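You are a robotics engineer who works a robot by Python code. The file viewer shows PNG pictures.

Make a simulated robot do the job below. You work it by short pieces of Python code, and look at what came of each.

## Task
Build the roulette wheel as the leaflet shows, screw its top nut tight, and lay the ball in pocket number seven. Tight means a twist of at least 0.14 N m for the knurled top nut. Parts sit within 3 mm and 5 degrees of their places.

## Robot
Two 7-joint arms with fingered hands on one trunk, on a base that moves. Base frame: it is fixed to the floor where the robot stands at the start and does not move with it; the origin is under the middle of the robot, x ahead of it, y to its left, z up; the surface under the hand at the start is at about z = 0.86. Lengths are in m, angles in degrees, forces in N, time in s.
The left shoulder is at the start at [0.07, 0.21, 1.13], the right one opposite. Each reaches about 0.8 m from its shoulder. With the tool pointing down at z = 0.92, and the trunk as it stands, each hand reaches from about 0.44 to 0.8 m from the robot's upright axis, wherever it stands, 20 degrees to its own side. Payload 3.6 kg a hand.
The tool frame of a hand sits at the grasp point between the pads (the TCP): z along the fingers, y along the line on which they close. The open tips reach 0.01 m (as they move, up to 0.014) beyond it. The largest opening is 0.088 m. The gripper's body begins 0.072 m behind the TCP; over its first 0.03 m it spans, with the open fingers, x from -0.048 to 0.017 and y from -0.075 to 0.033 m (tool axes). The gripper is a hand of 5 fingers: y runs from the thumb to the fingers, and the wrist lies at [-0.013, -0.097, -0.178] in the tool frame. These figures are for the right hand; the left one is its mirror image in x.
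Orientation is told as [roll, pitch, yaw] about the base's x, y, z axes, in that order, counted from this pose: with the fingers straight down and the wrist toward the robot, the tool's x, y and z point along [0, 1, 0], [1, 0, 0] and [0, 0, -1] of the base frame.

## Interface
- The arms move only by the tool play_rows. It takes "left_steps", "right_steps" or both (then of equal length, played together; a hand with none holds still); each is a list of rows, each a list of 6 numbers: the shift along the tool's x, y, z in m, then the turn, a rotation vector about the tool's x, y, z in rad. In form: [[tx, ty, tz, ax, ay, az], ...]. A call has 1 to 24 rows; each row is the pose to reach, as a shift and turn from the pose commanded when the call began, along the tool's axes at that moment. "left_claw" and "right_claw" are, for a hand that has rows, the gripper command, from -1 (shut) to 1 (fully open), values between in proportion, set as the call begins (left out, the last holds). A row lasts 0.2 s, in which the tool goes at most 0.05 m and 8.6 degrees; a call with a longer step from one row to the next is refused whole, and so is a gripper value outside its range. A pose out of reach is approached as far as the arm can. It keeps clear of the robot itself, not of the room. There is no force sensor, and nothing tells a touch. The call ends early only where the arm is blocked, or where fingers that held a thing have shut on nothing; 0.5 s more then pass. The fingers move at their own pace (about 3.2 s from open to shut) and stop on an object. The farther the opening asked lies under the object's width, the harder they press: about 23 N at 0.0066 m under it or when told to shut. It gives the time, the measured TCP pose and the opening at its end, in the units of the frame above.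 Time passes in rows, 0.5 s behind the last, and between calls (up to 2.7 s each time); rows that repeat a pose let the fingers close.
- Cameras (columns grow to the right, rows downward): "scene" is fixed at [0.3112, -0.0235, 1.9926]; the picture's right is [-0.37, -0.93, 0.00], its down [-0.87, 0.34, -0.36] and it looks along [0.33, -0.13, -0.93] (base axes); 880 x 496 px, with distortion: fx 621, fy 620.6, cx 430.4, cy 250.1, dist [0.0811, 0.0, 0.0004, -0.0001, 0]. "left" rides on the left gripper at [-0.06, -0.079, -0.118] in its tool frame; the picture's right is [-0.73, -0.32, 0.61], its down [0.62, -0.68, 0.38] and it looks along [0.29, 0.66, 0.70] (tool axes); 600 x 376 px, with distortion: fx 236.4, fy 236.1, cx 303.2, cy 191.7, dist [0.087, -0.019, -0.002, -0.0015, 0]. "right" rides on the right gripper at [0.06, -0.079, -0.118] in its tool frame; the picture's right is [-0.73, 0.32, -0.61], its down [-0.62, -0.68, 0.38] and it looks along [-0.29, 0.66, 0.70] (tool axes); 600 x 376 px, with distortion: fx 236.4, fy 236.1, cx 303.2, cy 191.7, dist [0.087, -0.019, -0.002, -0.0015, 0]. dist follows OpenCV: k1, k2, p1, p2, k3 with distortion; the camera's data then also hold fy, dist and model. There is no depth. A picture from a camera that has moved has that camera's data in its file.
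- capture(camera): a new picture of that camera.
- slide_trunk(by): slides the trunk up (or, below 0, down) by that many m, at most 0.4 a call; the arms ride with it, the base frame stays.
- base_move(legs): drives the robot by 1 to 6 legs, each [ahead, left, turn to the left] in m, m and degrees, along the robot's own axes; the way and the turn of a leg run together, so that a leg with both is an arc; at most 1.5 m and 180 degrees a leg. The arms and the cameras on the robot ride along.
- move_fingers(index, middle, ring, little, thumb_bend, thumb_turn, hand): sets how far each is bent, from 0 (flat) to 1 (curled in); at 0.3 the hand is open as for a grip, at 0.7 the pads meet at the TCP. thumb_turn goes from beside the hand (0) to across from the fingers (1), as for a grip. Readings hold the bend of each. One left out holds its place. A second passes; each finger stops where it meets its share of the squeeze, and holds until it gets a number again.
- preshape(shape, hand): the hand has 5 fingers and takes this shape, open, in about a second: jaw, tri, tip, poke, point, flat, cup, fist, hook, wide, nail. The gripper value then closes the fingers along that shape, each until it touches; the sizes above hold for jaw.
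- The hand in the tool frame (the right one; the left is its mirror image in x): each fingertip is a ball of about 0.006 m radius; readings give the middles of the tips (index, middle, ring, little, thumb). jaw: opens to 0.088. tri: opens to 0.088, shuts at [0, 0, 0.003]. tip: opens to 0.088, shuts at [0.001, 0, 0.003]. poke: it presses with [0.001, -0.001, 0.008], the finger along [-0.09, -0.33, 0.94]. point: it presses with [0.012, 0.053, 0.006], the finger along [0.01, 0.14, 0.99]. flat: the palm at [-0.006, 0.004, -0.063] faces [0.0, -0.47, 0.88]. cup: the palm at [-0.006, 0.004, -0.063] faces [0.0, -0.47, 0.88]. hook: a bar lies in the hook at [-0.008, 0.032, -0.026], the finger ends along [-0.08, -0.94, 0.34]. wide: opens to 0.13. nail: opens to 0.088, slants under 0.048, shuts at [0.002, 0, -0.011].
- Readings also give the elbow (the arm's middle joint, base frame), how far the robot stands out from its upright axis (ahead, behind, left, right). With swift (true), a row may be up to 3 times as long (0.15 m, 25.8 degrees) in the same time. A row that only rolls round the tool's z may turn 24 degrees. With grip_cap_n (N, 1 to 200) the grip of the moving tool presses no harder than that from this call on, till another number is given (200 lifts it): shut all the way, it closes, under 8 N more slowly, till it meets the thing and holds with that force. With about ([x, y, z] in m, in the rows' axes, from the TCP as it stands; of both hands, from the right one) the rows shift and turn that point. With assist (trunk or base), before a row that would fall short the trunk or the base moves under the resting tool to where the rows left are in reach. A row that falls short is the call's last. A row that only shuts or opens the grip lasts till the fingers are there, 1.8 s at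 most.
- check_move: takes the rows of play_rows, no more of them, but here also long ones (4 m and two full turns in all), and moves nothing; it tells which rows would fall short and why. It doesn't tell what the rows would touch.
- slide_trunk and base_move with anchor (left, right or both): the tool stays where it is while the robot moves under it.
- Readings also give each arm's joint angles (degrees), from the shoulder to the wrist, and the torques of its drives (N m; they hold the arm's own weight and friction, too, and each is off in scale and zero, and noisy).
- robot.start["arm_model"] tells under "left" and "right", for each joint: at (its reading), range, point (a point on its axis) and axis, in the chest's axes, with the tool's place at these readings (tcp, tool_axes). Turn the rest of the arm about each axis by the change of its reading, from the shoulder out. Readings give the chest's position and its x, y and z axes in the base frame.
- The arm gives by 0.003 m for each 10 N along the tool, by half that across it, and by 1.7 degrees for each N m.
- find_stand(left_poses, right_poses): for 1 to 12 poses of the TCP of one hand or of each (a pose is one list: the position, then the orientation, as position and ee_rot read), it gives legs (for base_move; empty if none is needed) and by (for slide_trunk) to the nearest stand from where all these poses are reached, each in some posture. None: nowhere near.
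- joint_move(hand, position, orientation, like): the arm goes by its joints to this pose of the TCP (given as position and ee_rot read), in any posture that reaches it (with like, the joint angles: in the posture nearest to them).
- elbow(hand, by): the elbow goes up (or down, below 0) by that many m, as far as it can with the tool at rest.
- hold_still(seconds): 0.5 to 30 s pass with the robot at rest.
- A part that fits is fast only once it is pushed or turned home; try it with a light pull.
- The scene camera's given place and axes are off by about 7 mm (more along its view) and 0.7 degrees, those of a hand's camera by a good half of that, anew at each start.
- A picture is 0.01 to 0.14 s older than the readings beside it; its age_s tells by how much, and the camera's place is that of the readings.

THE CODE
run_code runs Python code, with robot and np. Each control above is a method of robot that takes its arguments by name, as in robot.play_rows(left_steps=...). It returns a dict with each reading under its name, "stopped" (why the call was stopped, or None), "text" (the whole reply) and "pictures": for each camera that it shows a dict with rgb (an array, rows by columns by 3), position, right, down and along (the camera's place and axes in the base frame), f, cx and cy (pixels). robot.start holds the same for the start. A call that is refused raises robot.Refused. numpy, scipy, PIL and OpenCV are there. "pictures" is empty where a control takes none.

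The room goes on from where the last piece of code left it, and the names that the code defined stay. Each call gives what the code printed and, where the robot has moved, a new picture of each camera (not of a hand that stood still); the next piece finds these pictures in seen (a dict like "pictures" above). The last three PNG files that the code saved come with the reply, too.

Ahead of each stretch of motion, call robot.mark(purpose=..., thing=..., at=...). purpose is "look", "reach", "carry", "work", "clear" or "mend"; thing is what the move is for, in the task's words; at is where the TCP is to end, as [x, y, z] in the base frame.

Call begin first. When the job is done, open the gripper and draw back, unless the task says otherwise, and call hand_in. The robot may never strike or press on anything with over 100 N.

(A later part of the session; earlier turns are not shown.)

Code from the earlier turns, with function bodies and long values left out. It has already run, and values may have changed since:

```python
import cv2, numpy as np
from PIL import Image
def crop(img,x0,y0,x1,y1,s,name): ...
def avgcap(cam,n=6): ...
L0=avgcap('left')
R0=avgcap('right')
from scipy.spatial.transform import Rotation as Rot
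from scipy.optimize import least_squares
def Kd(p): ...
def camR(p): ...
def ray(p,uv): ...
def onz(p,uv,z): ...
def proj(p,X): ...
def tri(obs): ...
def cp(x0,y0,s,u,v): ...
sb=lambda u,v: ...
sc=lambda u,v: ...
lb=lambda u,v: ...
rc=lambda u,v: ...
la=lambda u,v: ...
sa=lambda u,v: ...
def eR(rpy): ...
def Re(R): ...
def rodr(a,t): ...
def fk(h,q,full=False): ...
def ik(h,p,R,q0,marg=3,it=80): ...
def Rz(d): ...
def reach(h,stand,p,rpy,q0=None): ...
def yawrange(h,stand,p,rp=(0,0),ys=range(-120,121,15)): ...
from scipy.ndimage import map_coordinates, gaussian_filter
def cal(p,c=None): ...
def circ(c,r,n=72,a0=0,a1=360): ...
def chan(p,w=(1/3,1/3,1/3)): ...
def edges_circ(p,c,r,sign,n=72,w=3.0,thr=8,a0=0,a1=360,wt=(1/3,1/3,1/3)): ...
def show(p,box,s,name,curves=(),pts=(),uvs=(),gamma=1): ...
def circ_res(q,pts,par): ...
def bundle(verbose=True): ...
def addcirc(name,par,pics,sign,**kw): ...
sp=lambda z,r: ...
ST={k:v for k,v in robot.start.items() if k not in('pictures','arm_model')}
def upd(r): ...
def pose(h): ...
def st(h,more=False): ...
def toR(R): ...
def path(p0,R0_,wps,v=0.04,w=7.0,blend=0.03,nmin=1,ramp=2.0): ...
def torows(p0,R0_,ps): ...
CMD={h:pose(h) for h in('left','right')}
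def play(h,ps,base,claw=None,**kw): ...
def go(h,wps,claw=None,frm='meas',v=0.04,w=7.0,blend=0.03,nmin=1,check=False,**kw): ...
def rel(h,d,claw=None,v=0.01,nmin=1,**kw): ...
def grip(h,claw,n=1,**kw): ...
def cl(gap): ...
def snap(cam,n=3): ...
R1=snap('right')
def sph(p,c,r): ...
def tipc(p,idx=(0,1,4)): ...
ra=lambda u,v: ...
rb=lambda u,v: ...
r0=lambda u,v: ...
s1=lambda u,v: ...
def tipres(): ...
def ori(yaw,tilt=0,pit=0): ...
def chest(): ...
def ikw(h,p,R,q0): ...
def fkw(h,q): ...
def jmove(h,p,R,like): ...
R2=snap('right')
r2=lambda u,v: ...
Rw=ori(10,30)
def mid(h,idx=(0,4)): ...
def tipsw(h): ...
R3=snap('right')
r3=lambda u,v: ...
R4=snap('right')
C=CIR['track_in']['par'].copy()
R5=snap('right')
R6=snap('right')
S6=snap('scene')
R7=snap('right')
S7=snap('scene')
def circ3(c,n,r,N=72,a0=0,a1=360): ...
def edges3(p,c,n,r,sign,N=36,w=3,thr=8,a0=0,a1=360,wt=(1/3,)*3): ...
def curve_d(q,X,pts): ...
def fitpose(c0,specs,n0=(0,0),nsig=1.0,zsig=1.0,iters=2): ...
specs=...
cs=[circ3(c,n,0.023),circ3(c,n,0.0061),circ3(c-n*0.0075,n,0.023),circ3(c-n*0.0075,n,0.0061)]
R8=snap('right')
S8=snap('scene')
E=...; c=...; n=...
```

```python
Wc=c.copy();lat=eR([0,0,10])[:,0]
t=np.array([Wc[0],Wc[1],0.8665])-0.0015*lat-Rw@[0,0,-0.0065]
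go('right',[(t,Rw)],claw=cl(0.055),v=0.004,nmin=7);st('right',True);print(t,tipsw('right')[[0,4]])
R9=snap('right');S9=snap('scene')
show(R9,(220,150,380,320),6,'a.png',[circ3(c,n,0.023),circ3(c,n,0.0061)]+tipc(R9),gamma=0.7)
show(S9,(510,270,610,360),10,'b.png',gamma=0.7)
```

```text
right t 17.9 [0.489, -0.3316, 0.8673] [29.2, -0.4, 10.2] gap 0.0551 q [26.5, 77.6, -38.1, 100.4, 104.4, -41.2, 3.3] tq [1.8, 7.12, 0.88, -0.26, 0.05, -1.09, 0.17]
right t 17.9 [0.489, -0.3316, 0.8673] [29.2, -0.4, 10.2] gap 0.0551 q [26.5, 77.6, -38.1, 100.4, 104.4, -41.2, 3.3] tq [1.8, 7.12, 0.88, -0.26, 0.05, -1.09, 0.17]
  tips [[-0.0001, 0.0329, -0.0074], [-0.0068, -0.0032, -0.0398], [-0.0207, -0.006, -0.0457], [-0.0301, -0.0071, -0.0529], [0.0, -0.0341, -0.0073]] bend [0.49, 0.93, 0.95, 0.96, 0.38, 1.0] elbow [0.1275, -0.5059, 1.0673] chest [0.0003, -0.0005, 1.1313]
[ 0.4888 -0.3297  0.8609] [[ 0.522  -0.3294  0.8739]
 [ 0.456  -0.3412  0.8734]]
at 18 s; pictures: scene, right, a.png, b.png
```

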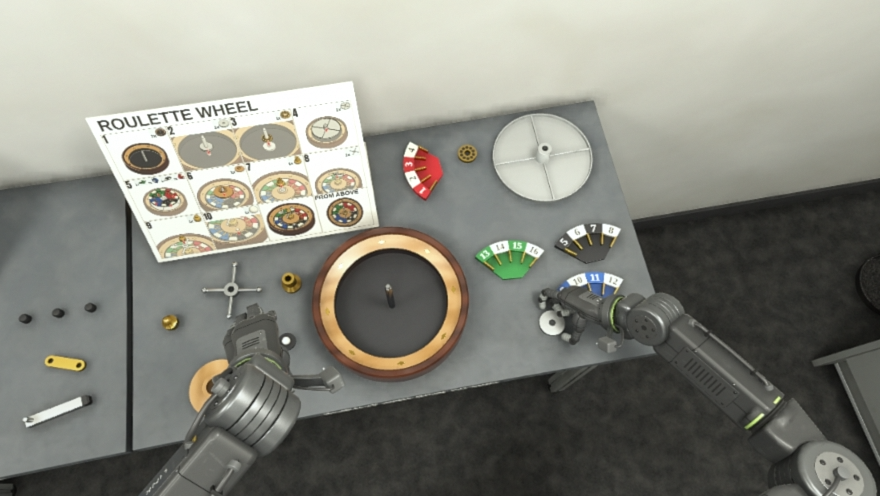

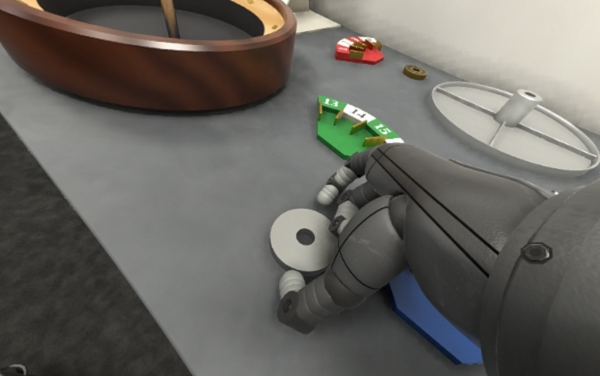

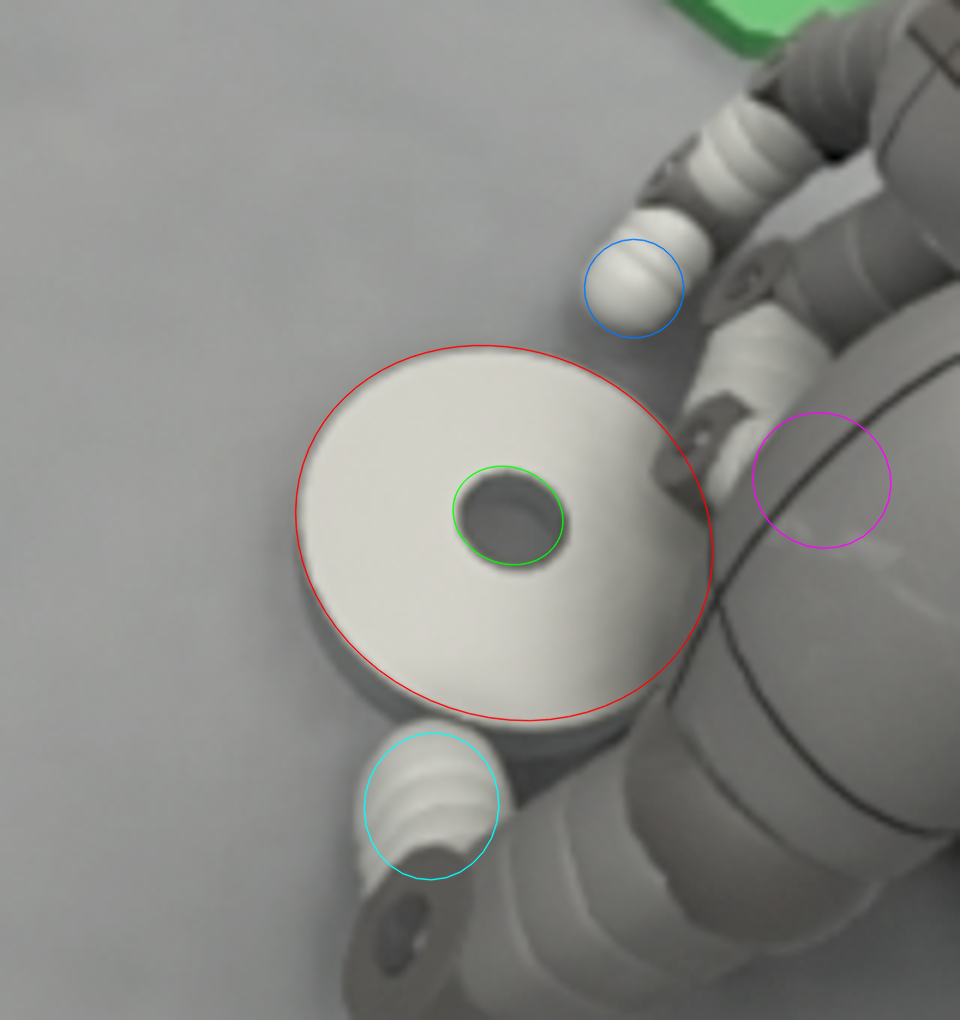

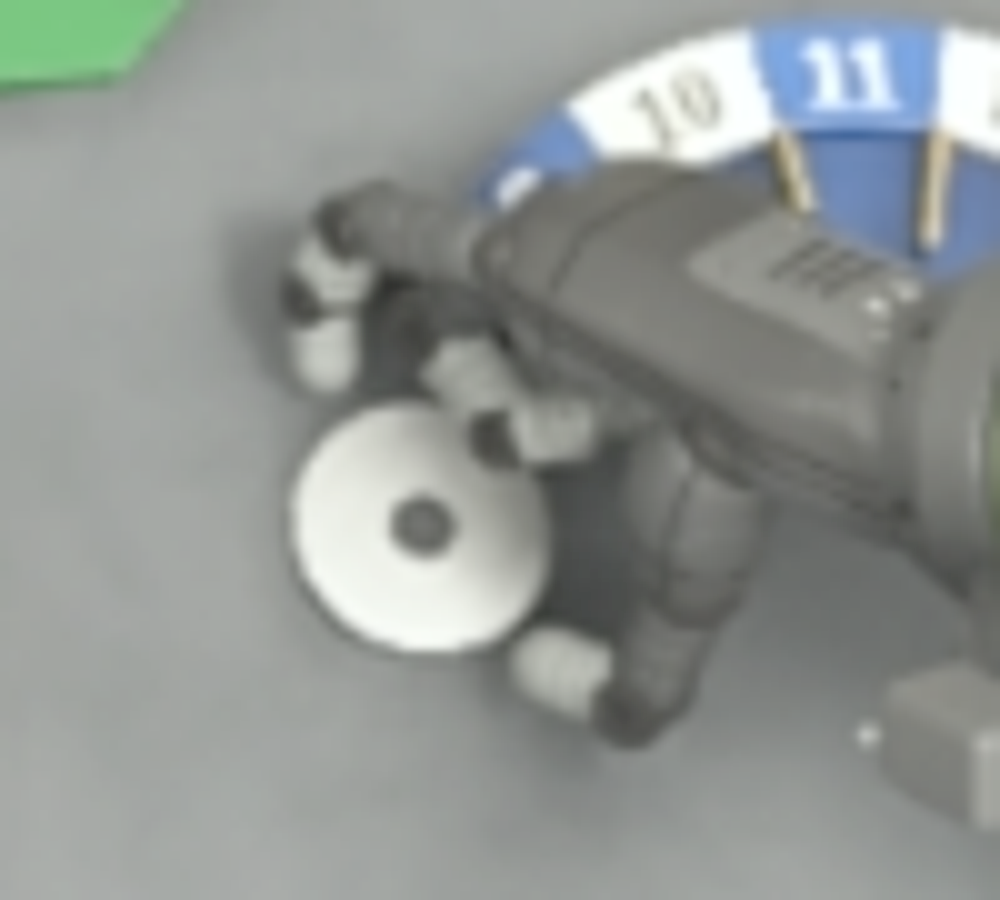

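```python
def jac(h,q=None):
    q=ST[h+'_joint angles'] if q is None else q
    c,Rc=chest();p,R,pts,axs=fk(h,q,True);axs=axs@Rc.T;pts=pts@Rc.T;p=Rc@p
    return np.r_[np.cross(axs,p-pts).T,axs.T]
TSIG=np.array([.25,.25,.15,.15,.05,.05,.04])
def wrench(h,t0,msig=0.3):
    d=np.array(ST[h+'_joint torques'])-t0;J=jac(h)
    A=np.r_[-J.T/TSIG[:,None],np.c_[np.zeros((3,3)),np.eye(3)/msig]];b=np.r_[d/TSIG,0,0,0]
    w=np.linalg.lstsq(A,b,rcond=None)[0];print('F',np.round(w[:3],1),'M',np.round(w[3:],3),'res',np.round((A@w-b)[:7],1));return w
t0=np.array([7.65,9.9,6.45,0.7,0.27,0.55,0.06])
w=wrench('right',t0)
print('contact offset xy',-w[4]/w[2],w[3]/w[2])
```

```text
F [-0.5 -0.5 13.1] M [-0.703 -0.546 -0.362] res [-0.2  1.3 -0.5  1.4 -0.7  0.6  0.5]
contact offset xy 0.041694660929154685 -0.05368376542091353
at 18 s; pictures: none, as the robot has not moved
```

```python
Rw=ori(10,21)
t=np.array([Wc[0],Wc[1],0.8685])-0.001*lat-Rw@[0,-0.0005,-0.0073]
go('right',[(t,Rw)],frm='cmd',v=0.004,w=4);st('right',True);print(t,tipsw('right')[[0,4]])
w=wrench('right',t0)
R9=snap('right');S9=snap('scene')
show(R9,(220,150,380,320),6,'a.png',[circ3(c,n,0.023),circ3(c,n,0.0061)]+tipc(R9),gamma=0.7)
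```

```text
right t 19.2 [0.4903, -0.3287, 0.8612] [21.6, 0.0, 10.6] gap 0.0551 q [29.1, 77.9, -40.4, 104.9, 90.5, -42.1, 12.6] tq [7.94, 9.37, 6.31, 0.48, 0.21, 0.44, 0.05]
right t 19.2 [0.4903, -0.3287, 0.8612] [21.6, 0.0, 10.6] gap 0.0551 q [29.1, 77.9, -40.4, 104.9, 90.5, -42.1, 12.6] tq [7.94, 9.37, 6.31, 0.48, 0.21, 0.44, 0.05]
  tips [[-0.0001, 0.0329, -0.0074], [-0.0068, -0.0032, -0.0398], [-0.0207, -0.006, -0.0457], [-0.0308, -0.0071, -0.0508], [0.0, -0.0341, -0.0073]] bend [0.49, 0.93, 0.95, 0.96, 0.38, 1.0] elbow [0.1311, -0.5075, 1.0694] chest [0.0033, -0.0014, 1.1306]
[ 0.4894 -0.3298  0.8617] [[ 0.5232 -0.3254  0.868 ]
 [ 0.4573 -0.3376  0.868 ]]
F [-2.4 -0.4  0.6] M [ 0.11  -0.406 -0.165] res [-1.2  0.7  0.2  0.4 -0.   0.4  0. ]
at 19 s; pictures: scene, right, a.png
```

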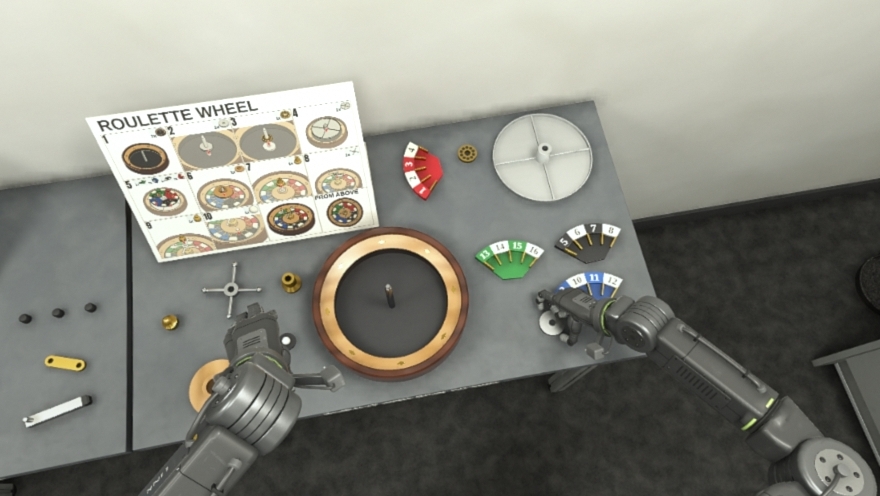

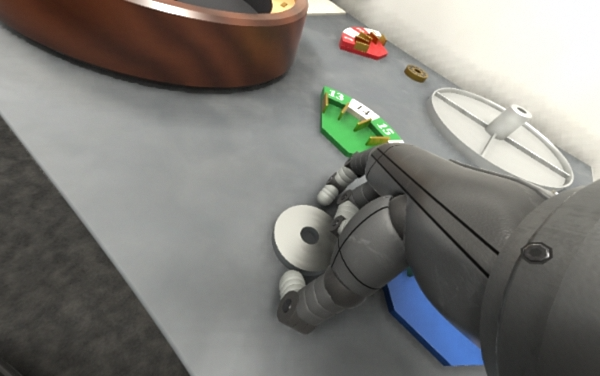

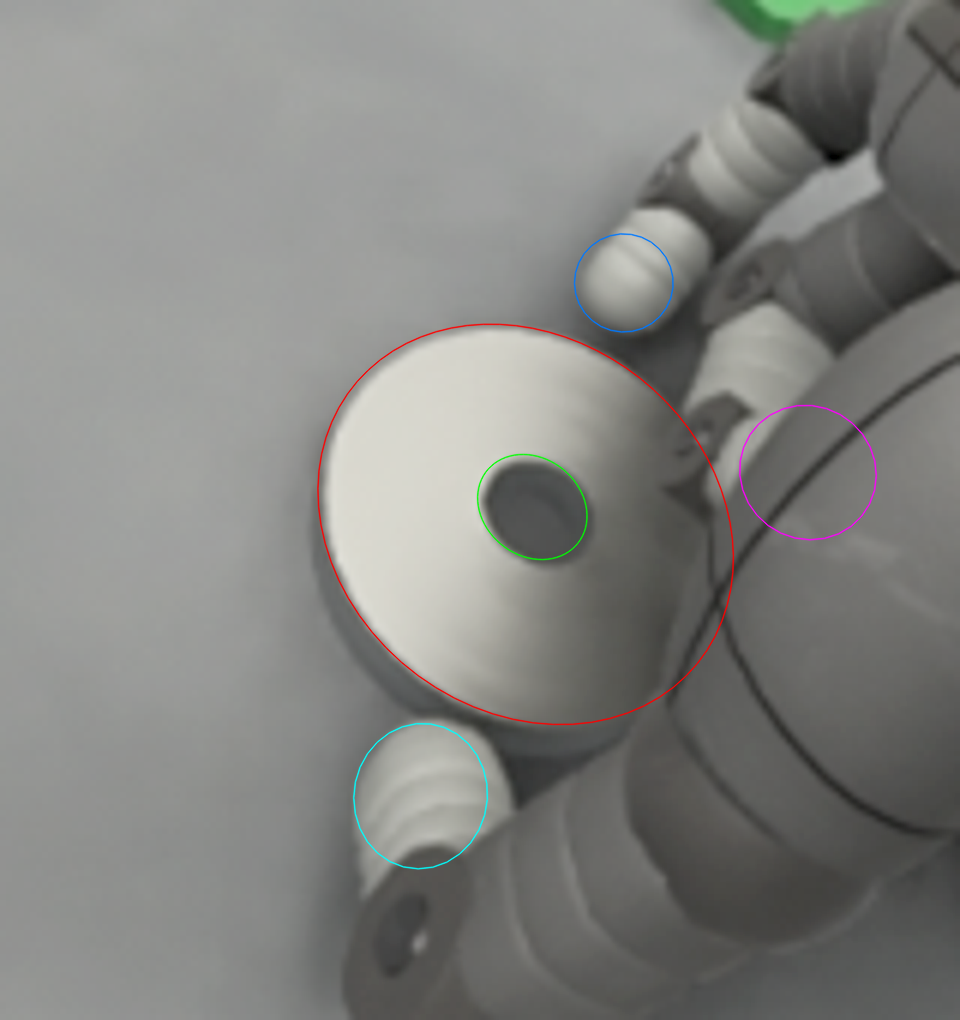

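```python
for p in (R1,R2,R3,R4,R5,R7,R8,R9):
    tp,tR=p['tool'];print(tR.T@(p['position']-tp),Rot.from_matrix(tR.T@camR(p)).as_euler('xyz',degrees=True))
rel('right',[-0.0003,0,-0.003],v=0.003);print(CMD['right'][0],tipsw('right')[[0,4]]);w=wrench('right',t0)
```

```text
[ 0.0594 -0.08   -0.1185] [ 28.8795  37.4217 155.9494]
[ 0.0603 -0.0793 -0.1191] [ 28.7238  37.4375 156.0257]
[ 0.06   -0.0783 -0.1173] [ 28.7935  37.3112 155.8338]
[ 0.059  -0.0795 -0.119 ] [ 28.8812  37.2953 155.9575]
[ 0.0597 -0.0803 -0.1188] [ 28.7192  37.3632 155.8073]
[ 0.0599 -0.0803 -0.1188] [ 28.7172  37.3604 155.8089]
[ 0.0597 -0.079  -0.1189] [ 28.7552  37.3434 155.9163]
[ 0.0594 -0.0799 -0.1189] [ 28.785   37.5256 155.9928]
right t 20.0 [0.4883, -0.3301, 0.861] [21.6, 0.0, 10.6] gap 0.0549 q [28.8, 78.0, -40.3, 104.7, 90.9, -41.9, 12.1] tq [6.84, 8.44, 5.0, 0.49, -0.1, 0.09, 0.01]
[ 0.4891 -0.3298  0.8587] [[ 0.5222 -0.327   0.8677]
 [ 0.4546 -0.338   0.8691]]
F [-3.9 -2.3  4. ] M [ 0.517 -0.606 -0.043] res [-1.7  1.   0.2  0.1  0.5  0.7 -0.3]
at 20 s; pictures: scene
```

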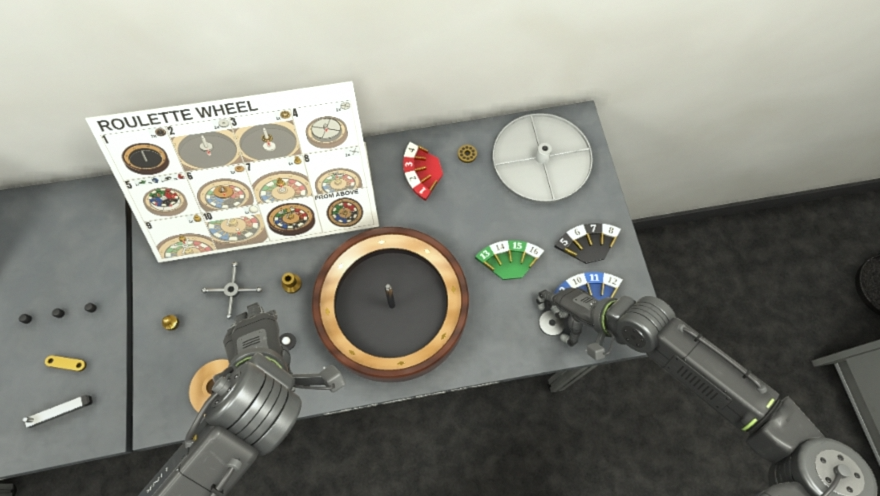

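```python
grip('right',-1,n=1,grip_cap_n=6);print(tipsw('right')[[0,4]])
robot.mark(purpose='carry',thing='washer',at=[C[0],C[1],0.875])
rel('right',[0,0,0.03],v=0.008);st('right',True);print(CMD['right'][0],tipsw('right')[[0,4]])
R10=snap('right');S10=snap('scene')
def fitwasher(R,S,c0):
    specs=[dict(p=R,r=0.023,sign=-1,kw=dict(a0=25,a1=165,w=4,thr=6)),dict(p=R,r=0.023,sign=-1,kw=dict(a0=205,a1=235,w=3,thr=6,N=8)),dict(p=R,r=0.0061,sign=1,kw=dict(w=4,thr=15))]
    if S: specs+=[dict(p=S,r=0.0232,sign=-1,kw=dict(a0=50,a1=160,w=3,N=10))]
    return fitpose(c0,specs,iters=3)
c,n,E=fitwasher(R10,S10,Wc+[0,0,0.028])
show(R10,(220,150,380,320),6,'a.png',[circ3(c,n,0.023),circ3(c,n,0.0061),circ3(c-0.008*n,n,0.023)]+tipc(R10),gamma=0.7)
```

```text
right t 21.6 [0.488, -0.33, 0.8605] [21.4, -0.1, 10.6] gap 0.0393 q [28.8, 78.0, -40.4, 104.8, 90.8, -41.8, 12.1] tq [6.2, 9.49, 5.59, 0.31, 0.05, 0.42, 0.01]
  tips [[0.0013, 0.0247, -0.0103], [-0.0068, -0.0032, -0.0451], [-0.0205, -0.0068, -0.051], [-0.03, -0.0065, -0.0557], [0.0006, -0.0262, -0.0109]] bend [0.61, 0.97, 0.98, 0.99, 0.4, 1.0] elbow [0.127, -0.5076, 1.0693] chest [0.0029, -0.0013, 1.1306]
[[ 0.5127 -0.328   0.8706]
 [ 0.4629 -0.3382  0.8708]]
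STOPPED: stopped in row 6 (right hand): the held thing left the tool; the commanded pose is now the measured one
clock: 23.3
left_position: [0.5422, 0.1005, 1.1765]
left_ee_rot: [0.1, 0.1, 0.0]
left_finger_gap: 0.0877
left_shape: jaw
left_bend: [0.3, 0.3, 0.3, 0.3, 0.3, 0.97]
left_fingertips: [[-0.0053, 0.0499, 0.0018], [0.0088, 0.0497, 0.0038], [0.0228, 0.0502, 0.0], [0.0356, 0.0479, -0.0156], [0.0004, -0.0498, 0.0009]]
left_joint angles: [128.3, 33.2, -99.7, 95.3, 90.2, -80.9, 62.0]
left_joint torques: [12.3, -2.18, 4.35, -2.93, -0.56, 0.25, -0.07]
left_elbow: [0.2893, 0.3534, 1.2931]
right_position: [0.4885, -0.3297, 0.8903]
right_ee_rot: [21.6, 0.0, 10.6]
right_finger_gap: 0.0253
right_shape: nail
ri
right t 23.3 [0.4885, -0.3297, 0.8903] [21.6, 0.0, 10.6] gap 0.0253 q [30.8, 79.8, -38.6, 106.8, 92.1, -45.0, 14.0] tq [7.86, 9.49, 6.37, 0.64, 0.23, 0.41, 0.02]
right t 23.3 [0.4885, -0.3297, 0.8903] [21.6, 0.0, 10.6] gap 0.0253 q [30.8, 79.8, -38.6, 106.8, 92.1, -45.0, 14.0] tq [7.86, 9.49, 6.37, 0.64, 0.23, 0.41, 0.02]
  tips [[0.0026, 0.0174, -0.0106], [-0.0075, -0.0033, -0.0401], [-0.02, -0.0061, -0.0471], [-0.0293, -0.0066, -0.0525], [0.0013, -0.0213, -0.0108]] bend [0.71, 0.93, 0.95, 0.96, 0.48, 1.0] elbow [0.1287, -0.5095, 1.0802] chest [0.0034, -0.0014, 1.1306]
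[ 0.4885 -0.3297  0.8903] [[ 0.5059 -0.328   0.9011]
 [ 0.4681 -0.3363  0.9008]]
c [ 0.4878 -0.334   0.8982] tilt [ 5.2731 14.1582] sd [0.96 0.35 1.19] [2.7 4. ] n [4, 1, 0, 7] rms 0.85
at 24 s; pictures: scene, right, a.png
```

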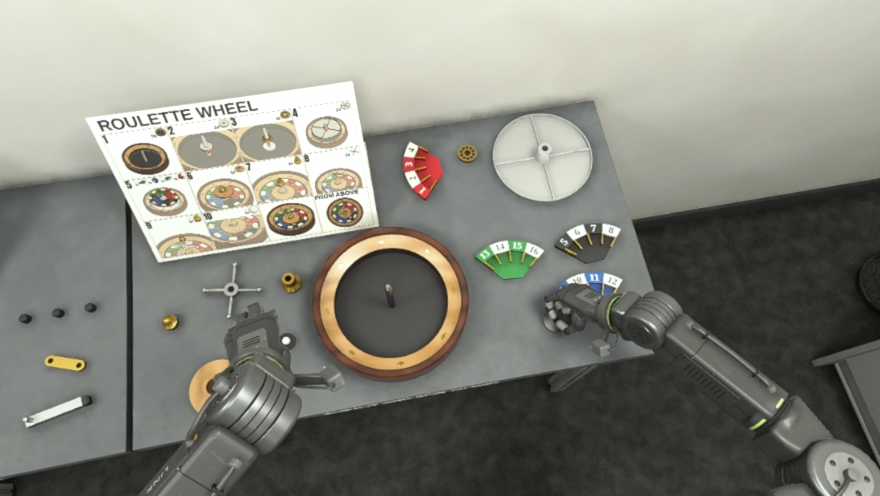

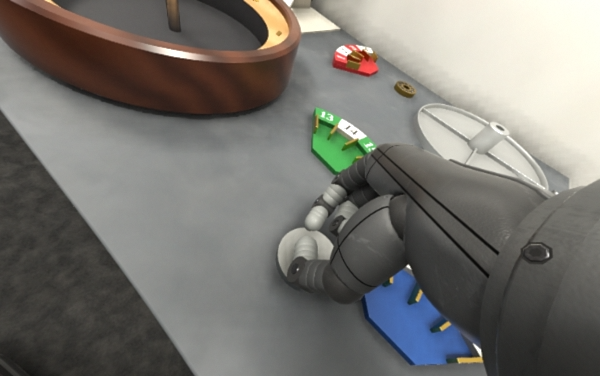

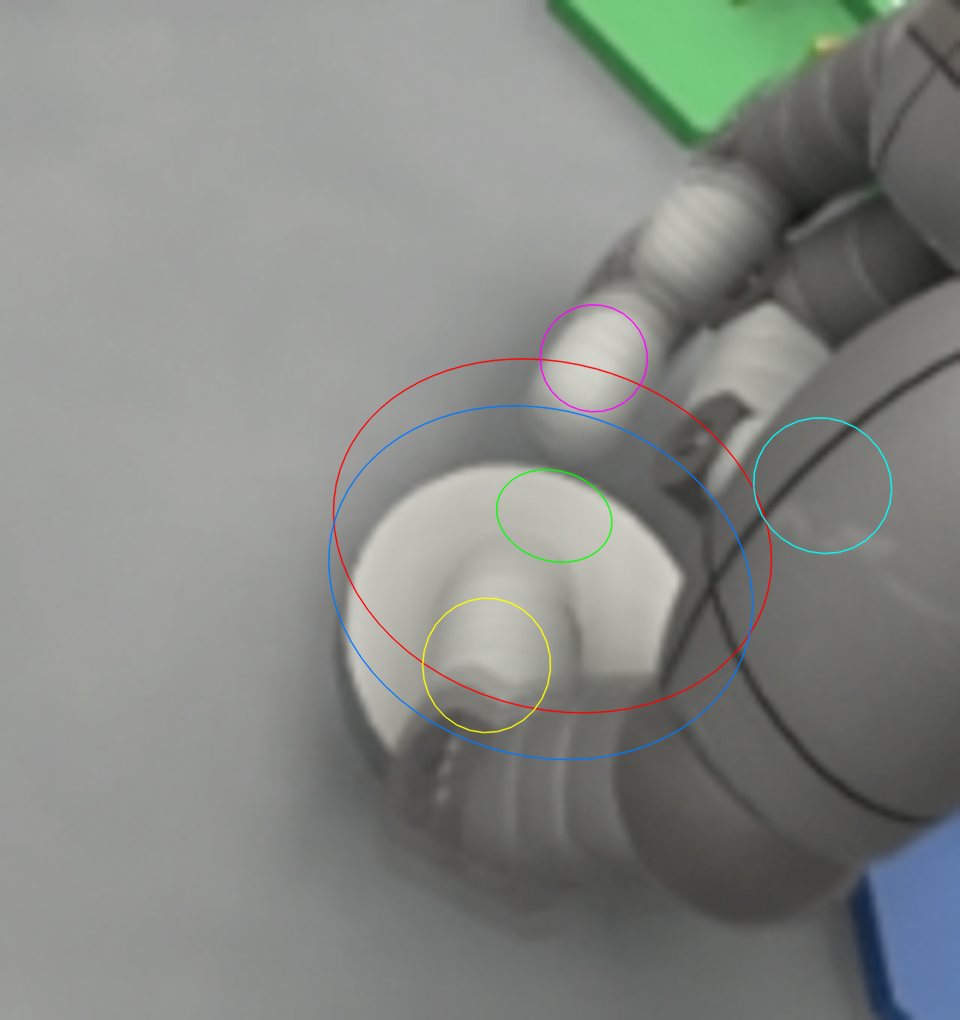

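```python
robot.mark(purpose='mend',thing='washer',at=[0.489,-0.33,0.861])
rel('right',[0,0,-0.012],claw=cl(0.056),v=0.003,nmin=8,grip_cap_n=10);st('right',True)
R11=snap('right');S11=snap('scene')
c,n,E=fitpose([0.489,-0.3315,0.8684],[dict(p=R11,r=0.023,sign=-1,kw=dict(a0=-10,a1=150,w=5,thr=8)),dict(p=R11,r=0.0061,sign=1,kw=dict(w=4,thr=20))],nsig=1e-3,zsig=1e-5)
show(R11,(220,150,380,330),6,'a.png',[circ3(c,n,0.023),circ3(c,n,0.0061),circ3(c-0.008*n,n,0.023)]+tipc(R11),gamma=0.7)
show(S11,(510,270,610,360),10,'b.png',[circ3(c,n,0.023)],pts=tipsw('right')[[0,4]],gamma=0.7)
show(R11,(265,255,325,335),14,'c.png',gamma=0.7)
print(tipsw('right'),CMD['right'][0])
```

```text
right t 26.7 [0.4895, -0.3292, 0.8785] [21.6, 0.0, 10.6] gap 0.0562 q [30.0, 79.0, -39.1, 106.0, 91.5, -43.9, 13.3] tq [7.98, 8.92, 6.22, 0.52, 0.09, 0.49, 0.04]
right t 26.7 [0.4895, -0.3292, 0.8785] [21.6, 0.0, 10.6] gap 0.0562 q [30.0, 79.0, -39.1, 106.0, 91.5, -43.9, 13.3] tq [7.98, 8.92, 6.22, 0.52, 0.09, 0.49, 0.04]
  tips [[0.0007, 0.0337, -0.006], [-0.0075, -0.0033, -0.0401], [-0.0206, -0.0057, -0.0461], [-0.0293, -0.0066, -0.0525], [0.0005, -0.0348, -0.0066]] bend [0.48, 0.93, 0.95, 0.96, 0.38, 1.0] elbow [0.1285, -0.5065, 1.0761] chest [0.0034, -0.0014, 1.1306]
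c [ 0.4909 -0.3412  0.8684] tilt [0.0174 0.001 ] sd [0.04 0.04 0.01] [0.1 0.1] n [36, 26] rms 0.33
[[ 0.5229 -0.3245  0.8843]
 [ 0.4903 -0.3512  0.913 ]
 [ 0.4905 -0.3658  0.9138]
 [ 0.4916 -0.3762  0.9165]
 [ 0.4557 -0.3375  0.8848]] [ 0.4885 -0.3297  0.8783]
at 27 s; pictures: scene, right, a.png, b.png, c.png
```

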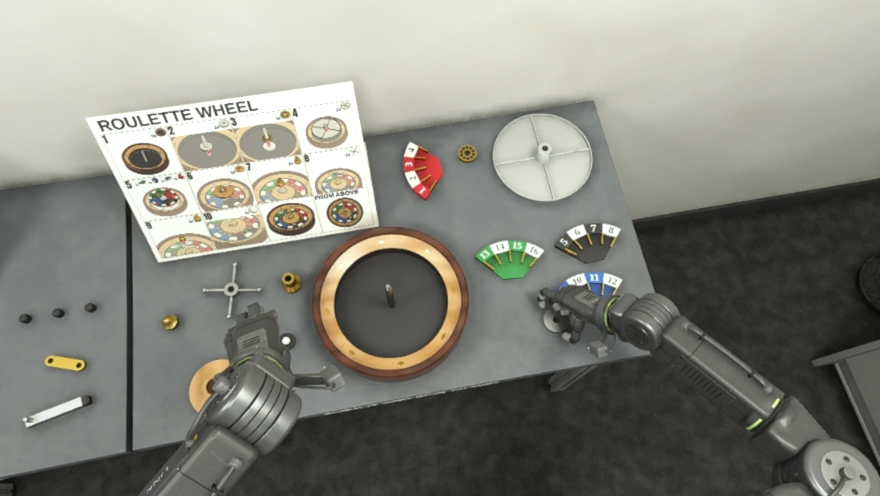

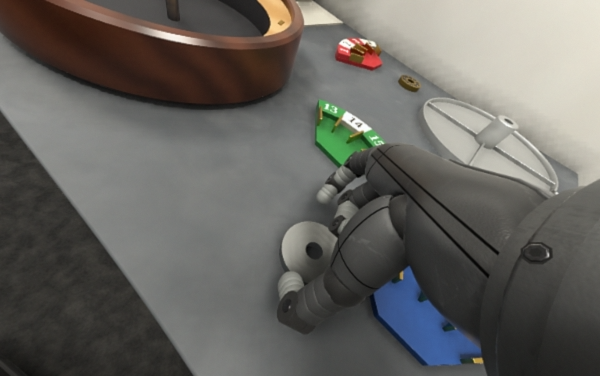

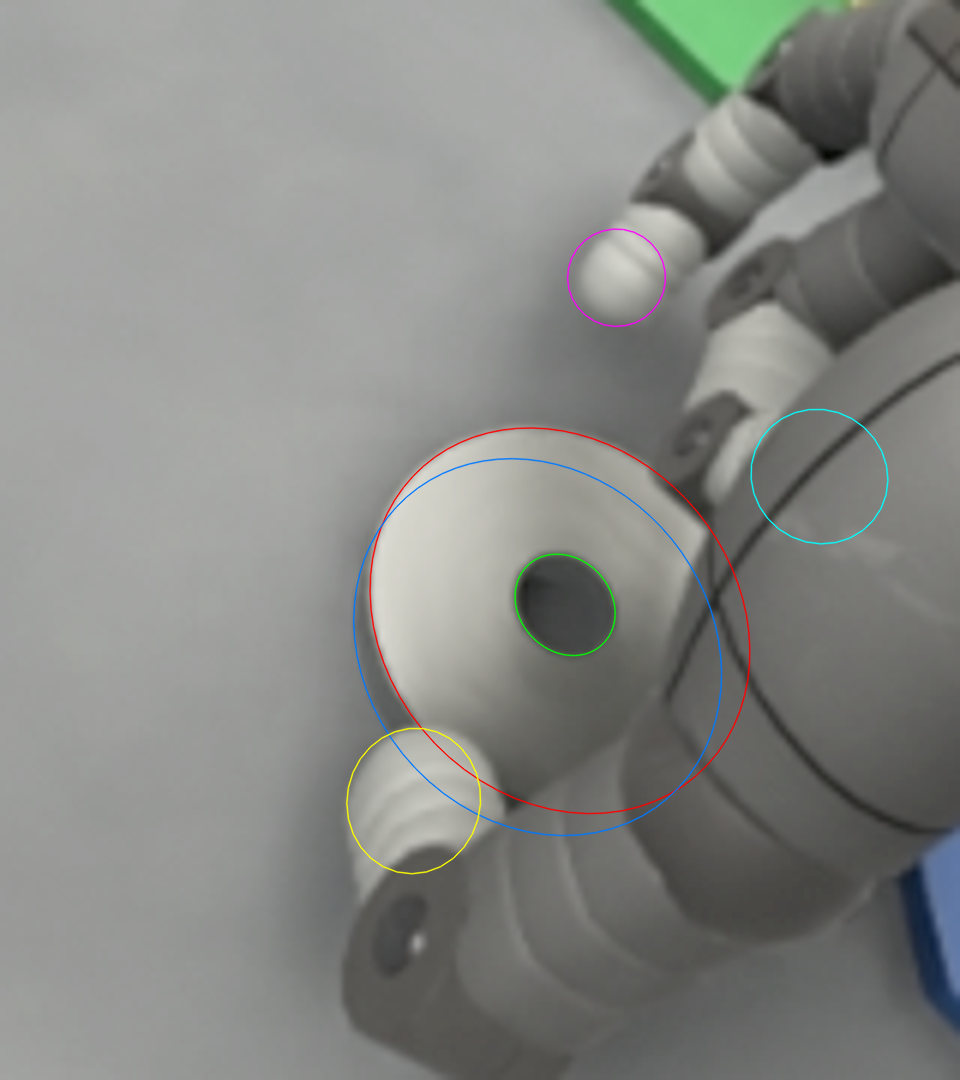

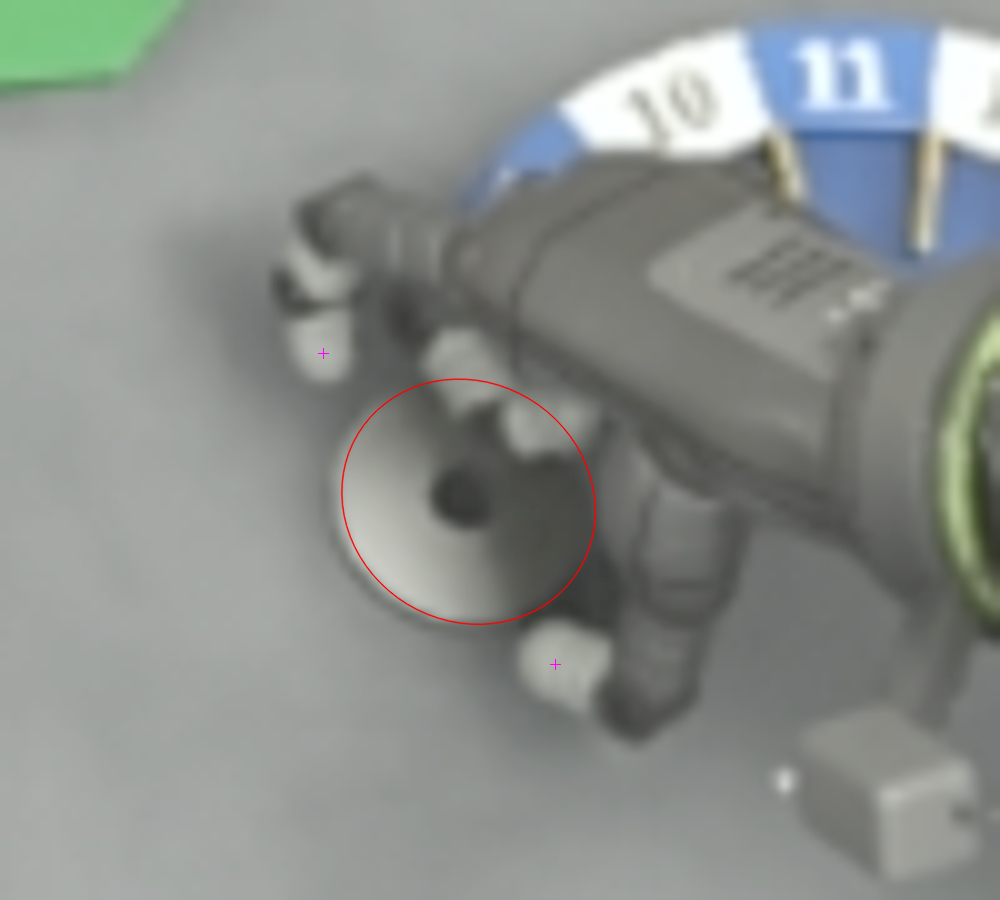

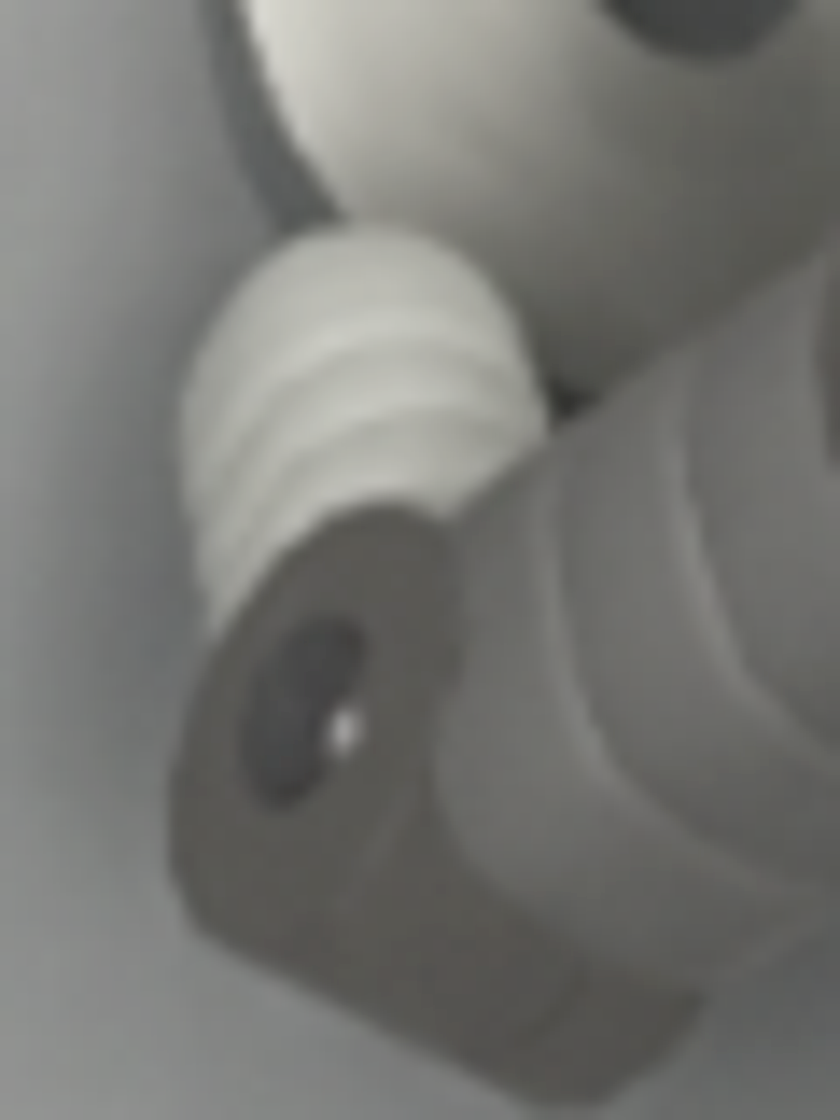

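```python
R0['tool']=(np.array(robot.start['right_position']),eR(robot.start['right_ee_rot']));R0['tips']=np.array(robot.start['right_fingertips'])
L0['tool']=(np.array(robot.start['left_position']),eR(robot.start['left_ee_rot']));L0['tips']=np.array(robot.start['left_fingertips'])
allR=[R0,R1,R2,R3,R4,R5,R8,R9,R11]
mp=np.mean([p['tool'][1].T@(p['position']-p['tool'][0]) for p in allR],0)
mR=Rot.from_matrix(np.array([p['tool'][1].T@camR(p) for p in allR])).mean().as_matrix()
Mx=np.diag([-1.,1,1])
MOUNT={'right':(mp,mR),'left':(Mx@mp,Mx@mR@Mx)}
print(mp,mR.T, L0['tool'][1].T@(L0['position']-L0['tool'][0]),(L0['tool'][1].T@camR(L0)).T,MOUNT['left'][1].T)
def toolcam(p):
    q={k:v for k,v in p.items() if k!='own'};m,R=MOUNT[p['cam']];q['position']=m;q['right'],q['down'],q['along']=R.T;return q
def tipct(p,idx=(0,4)): return [sph(toolcam(p),p['tips'][i],0.006) for i in idx]
ims=[]
for p in [R0,R1,R2,R3,R4,R7,R9,R11]:
    col=[]
    for i in (0,4):
        u=proj(cal(toolcam(p)),p['tips'][i]);x0,y0=int(u[0])-20,int(u[1])-20
        col.append(show(toolcam(p),(x0,y0,x0+40,y0+40),8,None,tipct(p,(i,)),gamma=0.8))
    ims.append(np.vstack(col))
Image.fromarray(np.hstack(ims[:4])).save('a.png');Image.fromarray(np.hstack(ims[4:])).save('b.png')
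```

```text
[ 0.0597 -0.0794 -0.1185] [[-0.7254  0.3238 -0.6074]
 [-0.6244 -0.6809  0.3827]
 [-0.2896  0.6569  0.6962]] [-0.0615 -0.0794 -0.1175] [[-0.7263 -0.3215  0.6075]
 [ 0.6226 -0.6823  0.3833]
 [ 0.2913  0.6566  0.6957]] [[-0.7254 -0.3238  0.6074]
 [ 0.6244 -0.6809  0.3827]
 [ 0.2896  0.6569  0.6962]]
at 27 s; pictures: a.png, b.png
```

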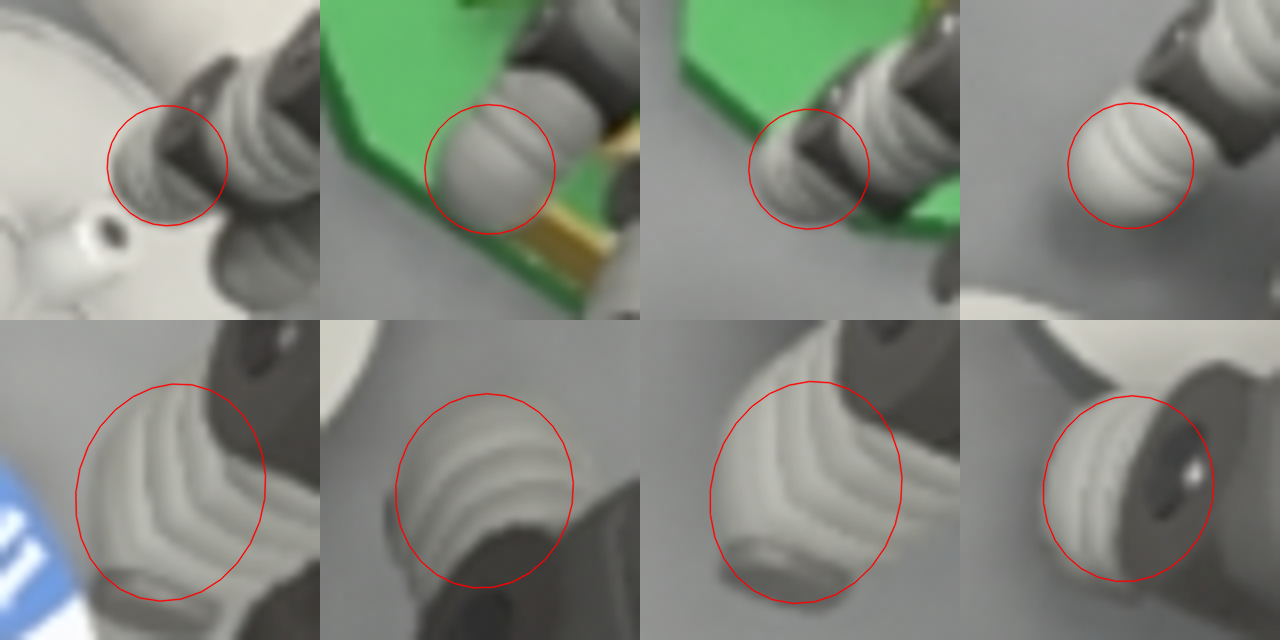

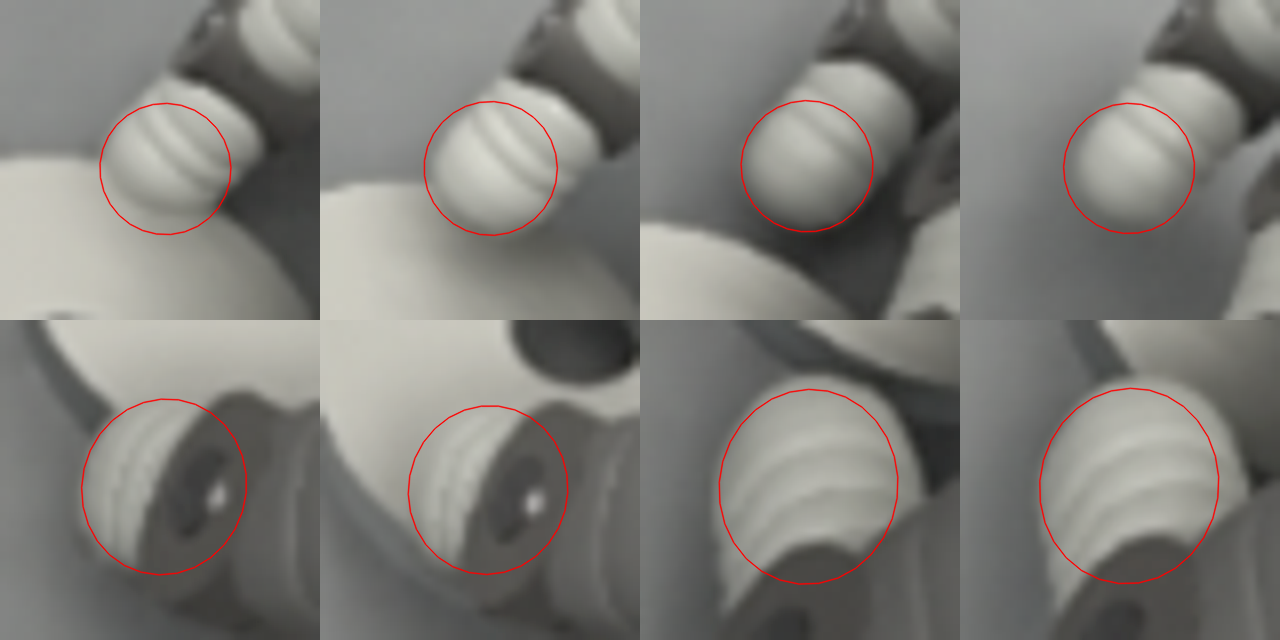

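```python
Wc=np.array([0.4908,-0.3406,0.8684]);Rw=ori(10,0)
robot.mark(purpose='mend',thing='washer',at=[Wc[0],Wc[1],0.857])
off=np.array([0.0008,-0.0005,-0.0095])
t=np.array([Wc[0],Wc[1],0.8675])-Rw@off
go('right',[(t+[0,0,0.012],Rw),(t,Rw)],claw=cl(0.051),v=0.005,w=6,blend=0.002);st('right',True);print(t,tipsw('right')[[0,4]])
R12=snap('right')
tc=toolcam(R12);tp,tR=R12['tool']
def fuse(p):
    tp,tR=p['tool'];m,R=MOUNT[p['cam']]
    p['position']=(np.array(p['position'])+tp+tR@m)/2
    Rm=Rot.from_matrix(np.array([camR(p),tR@R])).mean().as_matrix();p['right'],p['down'],p['along']=Rm.T
    p['tool']=(p['position']-Rm@R.T@m,Rm@R.T);return p
fuse(R12)
c,n,E=fitpose(Wc,[dict(p=R12,r=0.023,sign=-1,kw=dict(a0=30,a1=160,w=4,thr=8)),dict(p=R12,r=0.0061,sign=1,kw=dict(w=4,thr=15))],nsig=1e-3,zsig=1e-5)
print('in tool',R12['tool'][1].T@(c-R12['tool'][0]),R12['tool'][0])
show(R12,(240,150,400,330),6,'a.png',[circ3(c,n,0.023),circ3(c,n,0.0061),circ3(c-0.008*n,n,0.023)]+tipc(R12),gamma=0.7)
```

```text
right t 28.7 [0.4896, -0.3404, 0.8577] [-0.2, -0.1, 10.2] gap 0.0508 q [31.8, 76.7, -42.4, 114.5, 58.0, -52.3, 29.6] tq [6.43, 7.84, 4.99, 1.03, -0.16, 0.44, 0.12]
right t 28.7 [0.4896, -0.3404, 0.8577] [-0.2, -0.1, 10.2] gap 0.0508 q [31.8, 76.7, -42.4, 114.5, 58.0, -52.3, 29.6] tq [6.43, 7.84, 4.99, 1.03, -0.16, 0.44, 0.12]
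  tips [[0.0002, 0.0312, -0.009], [-0.0075, -0.0033, -0.0401], [-0.0209, -0.0064, -0.0478], [-0.031, -0.0075, -0.0526], [-0.0007, -0.0334, -0.0091]] bend [0.52, 0.93, 0.95, 0.96, 0.38, 1.0] elbow [0.1381, -0.5044, 1.0641] chest [0.003, -0.0012, 1.1307]
[ 0.4914 -0.3413  0.858 ] [[ 0.5203 -0.3346  0.8668]
 [ 0.4568 -0.347   0.8667]]
c [ 0.4909 -0.3407  0.8684] tilt [0.0068 0.004 ] sd [0.08 0.05 0.01] [0.1 0.1] n [25, 11] rms 0.24
in tool [ 0.0002  0.001  -0.0104] [ 0.4899 -0.3411  0.858 ]
at 29 s; pictures: scene, right, a.png
```

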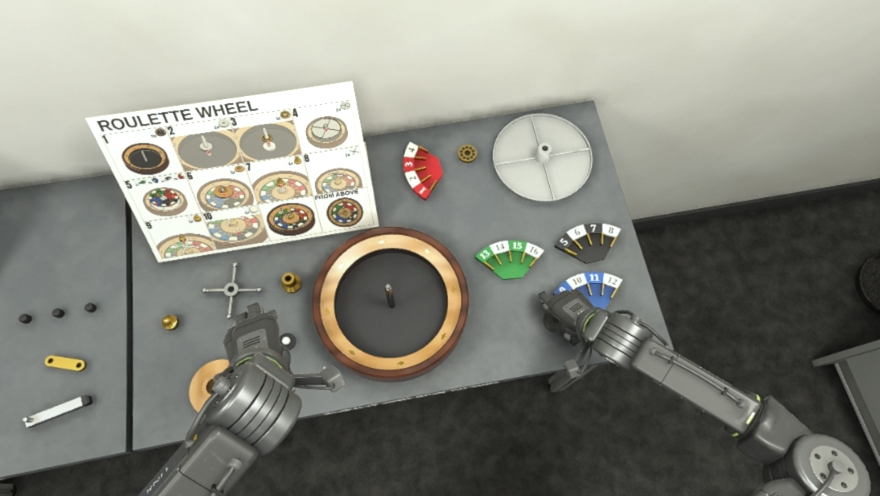

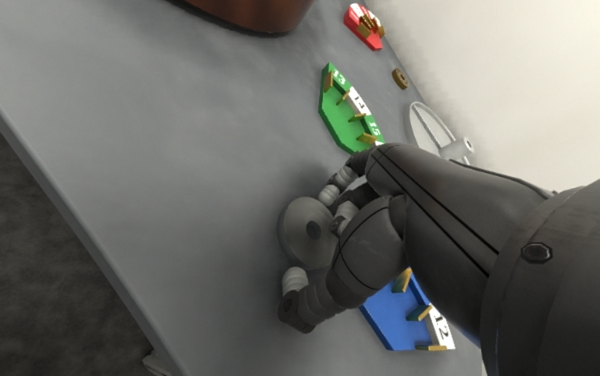

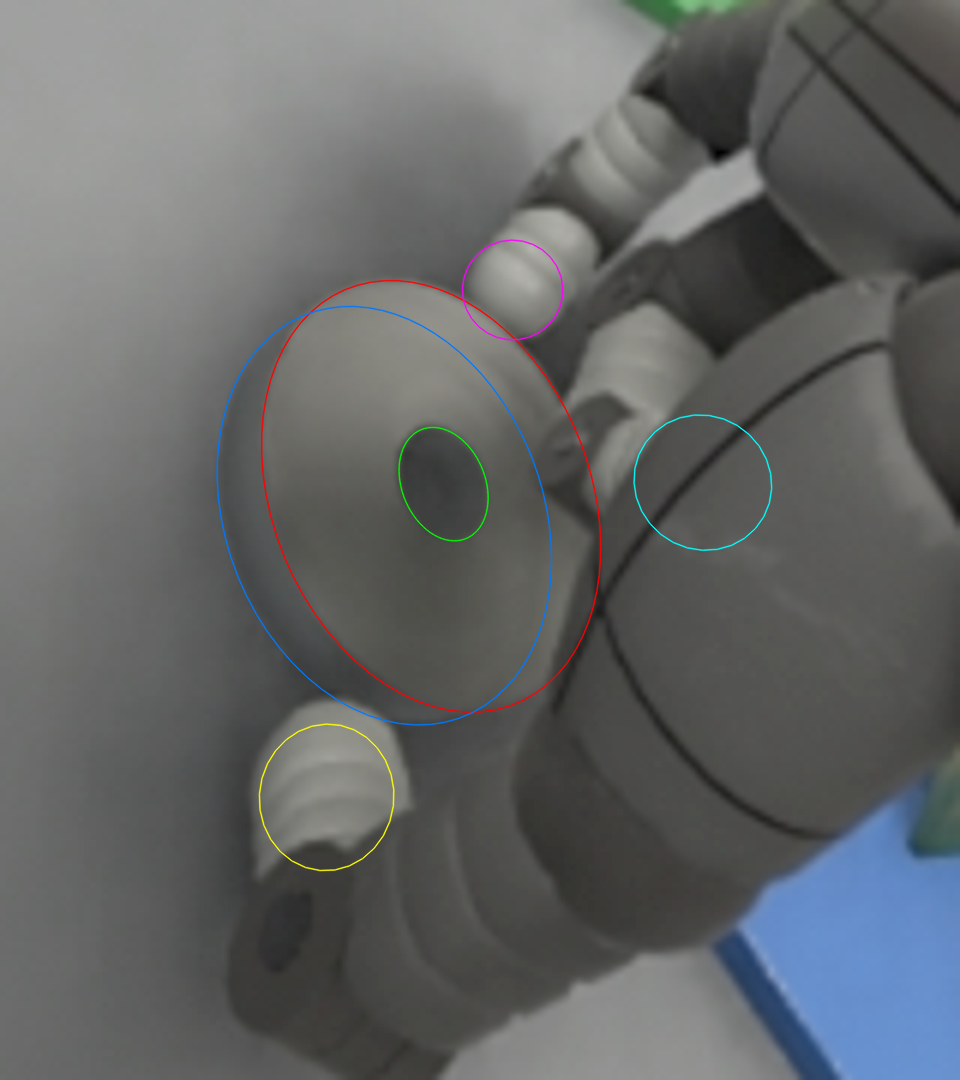

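```python
LOG=[]
_upd0=upd
def upd(r):
    _upd0(r)
    if 'right_joint angles' in r: LOG.append({k:v for k,v in r.items() if k not in('pictures','text')})
    return r
t0=np.array(ST['right_joint torques'])
rel('right',Rw@[-0.0003,0.0013,0.002],v=0.003);wrench('right',t0)
grip('right',-1,n=1,grip_cap_n=5);print(tipsw('right')[[0,4]]);wrench('right',t0)
R13=fuse(snap('right'))
show(R13,(240,150,400,330),6,'a.png',[circ3(c,n,0.023),circ3(c,n,0.0061),circ3(c-0.008*n,n,0.023)]+tipc(R13),gamma=0.7)
```

```text
right t 29.4 [0.4906, -0.3408, 0.857] [-0.2, -0.1, 10.2] gap 0.0504 q [31.9, 76.2, -42.4, 114.1, 57.9, -52.5, 29.3] tq [6.01, 7.17, 4.09, 0.23, -0.19, 0.2, 0.0]
F [-3.4  0.2  2.9] M [ 0.051 -0.519 -0.15 ] res [-1.5  0.7  0.4  0.5 -0.4  0.3  0.3]
right t 30.8 [0.4916, -0.3424, 0.8567] [-0.1, -0.2, 10.2] gap 0.0404 q [31.7, 76.2, -42.5, 114.1, 57.7, -52.1, 29.4] tq [7.67, 8.83, 6.04, 0.54, -0.22, 0.43, 0.06]
  tips [[0.0013, 0.0249, -0.011], [-0.007, -0.0028, -0.0437], [-0.0201, -0.0062, -0.0504], [-0.03, -0.0071, -0.0549], [0.0008, -0.0262, -0.0113]] bend [0.6, 0.97, 0.98, 0.99, 0.4, 1.0] elbow [0.1351, -0.5032, 1.064] chest [0.0029, -0.0007, 1.1287]
[[ 0.5158 -0.3367  0.8678]
 [ 0.4656 -0.3462  0.8679]]
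F [-0.3  2.3 -3.1] M [-0.24  -0.309 -0.223] res [-0.7  0.1  0.2  0.5 -0.5  0.   0.3]
at 31 s; pictures: scene, right, a.png
```

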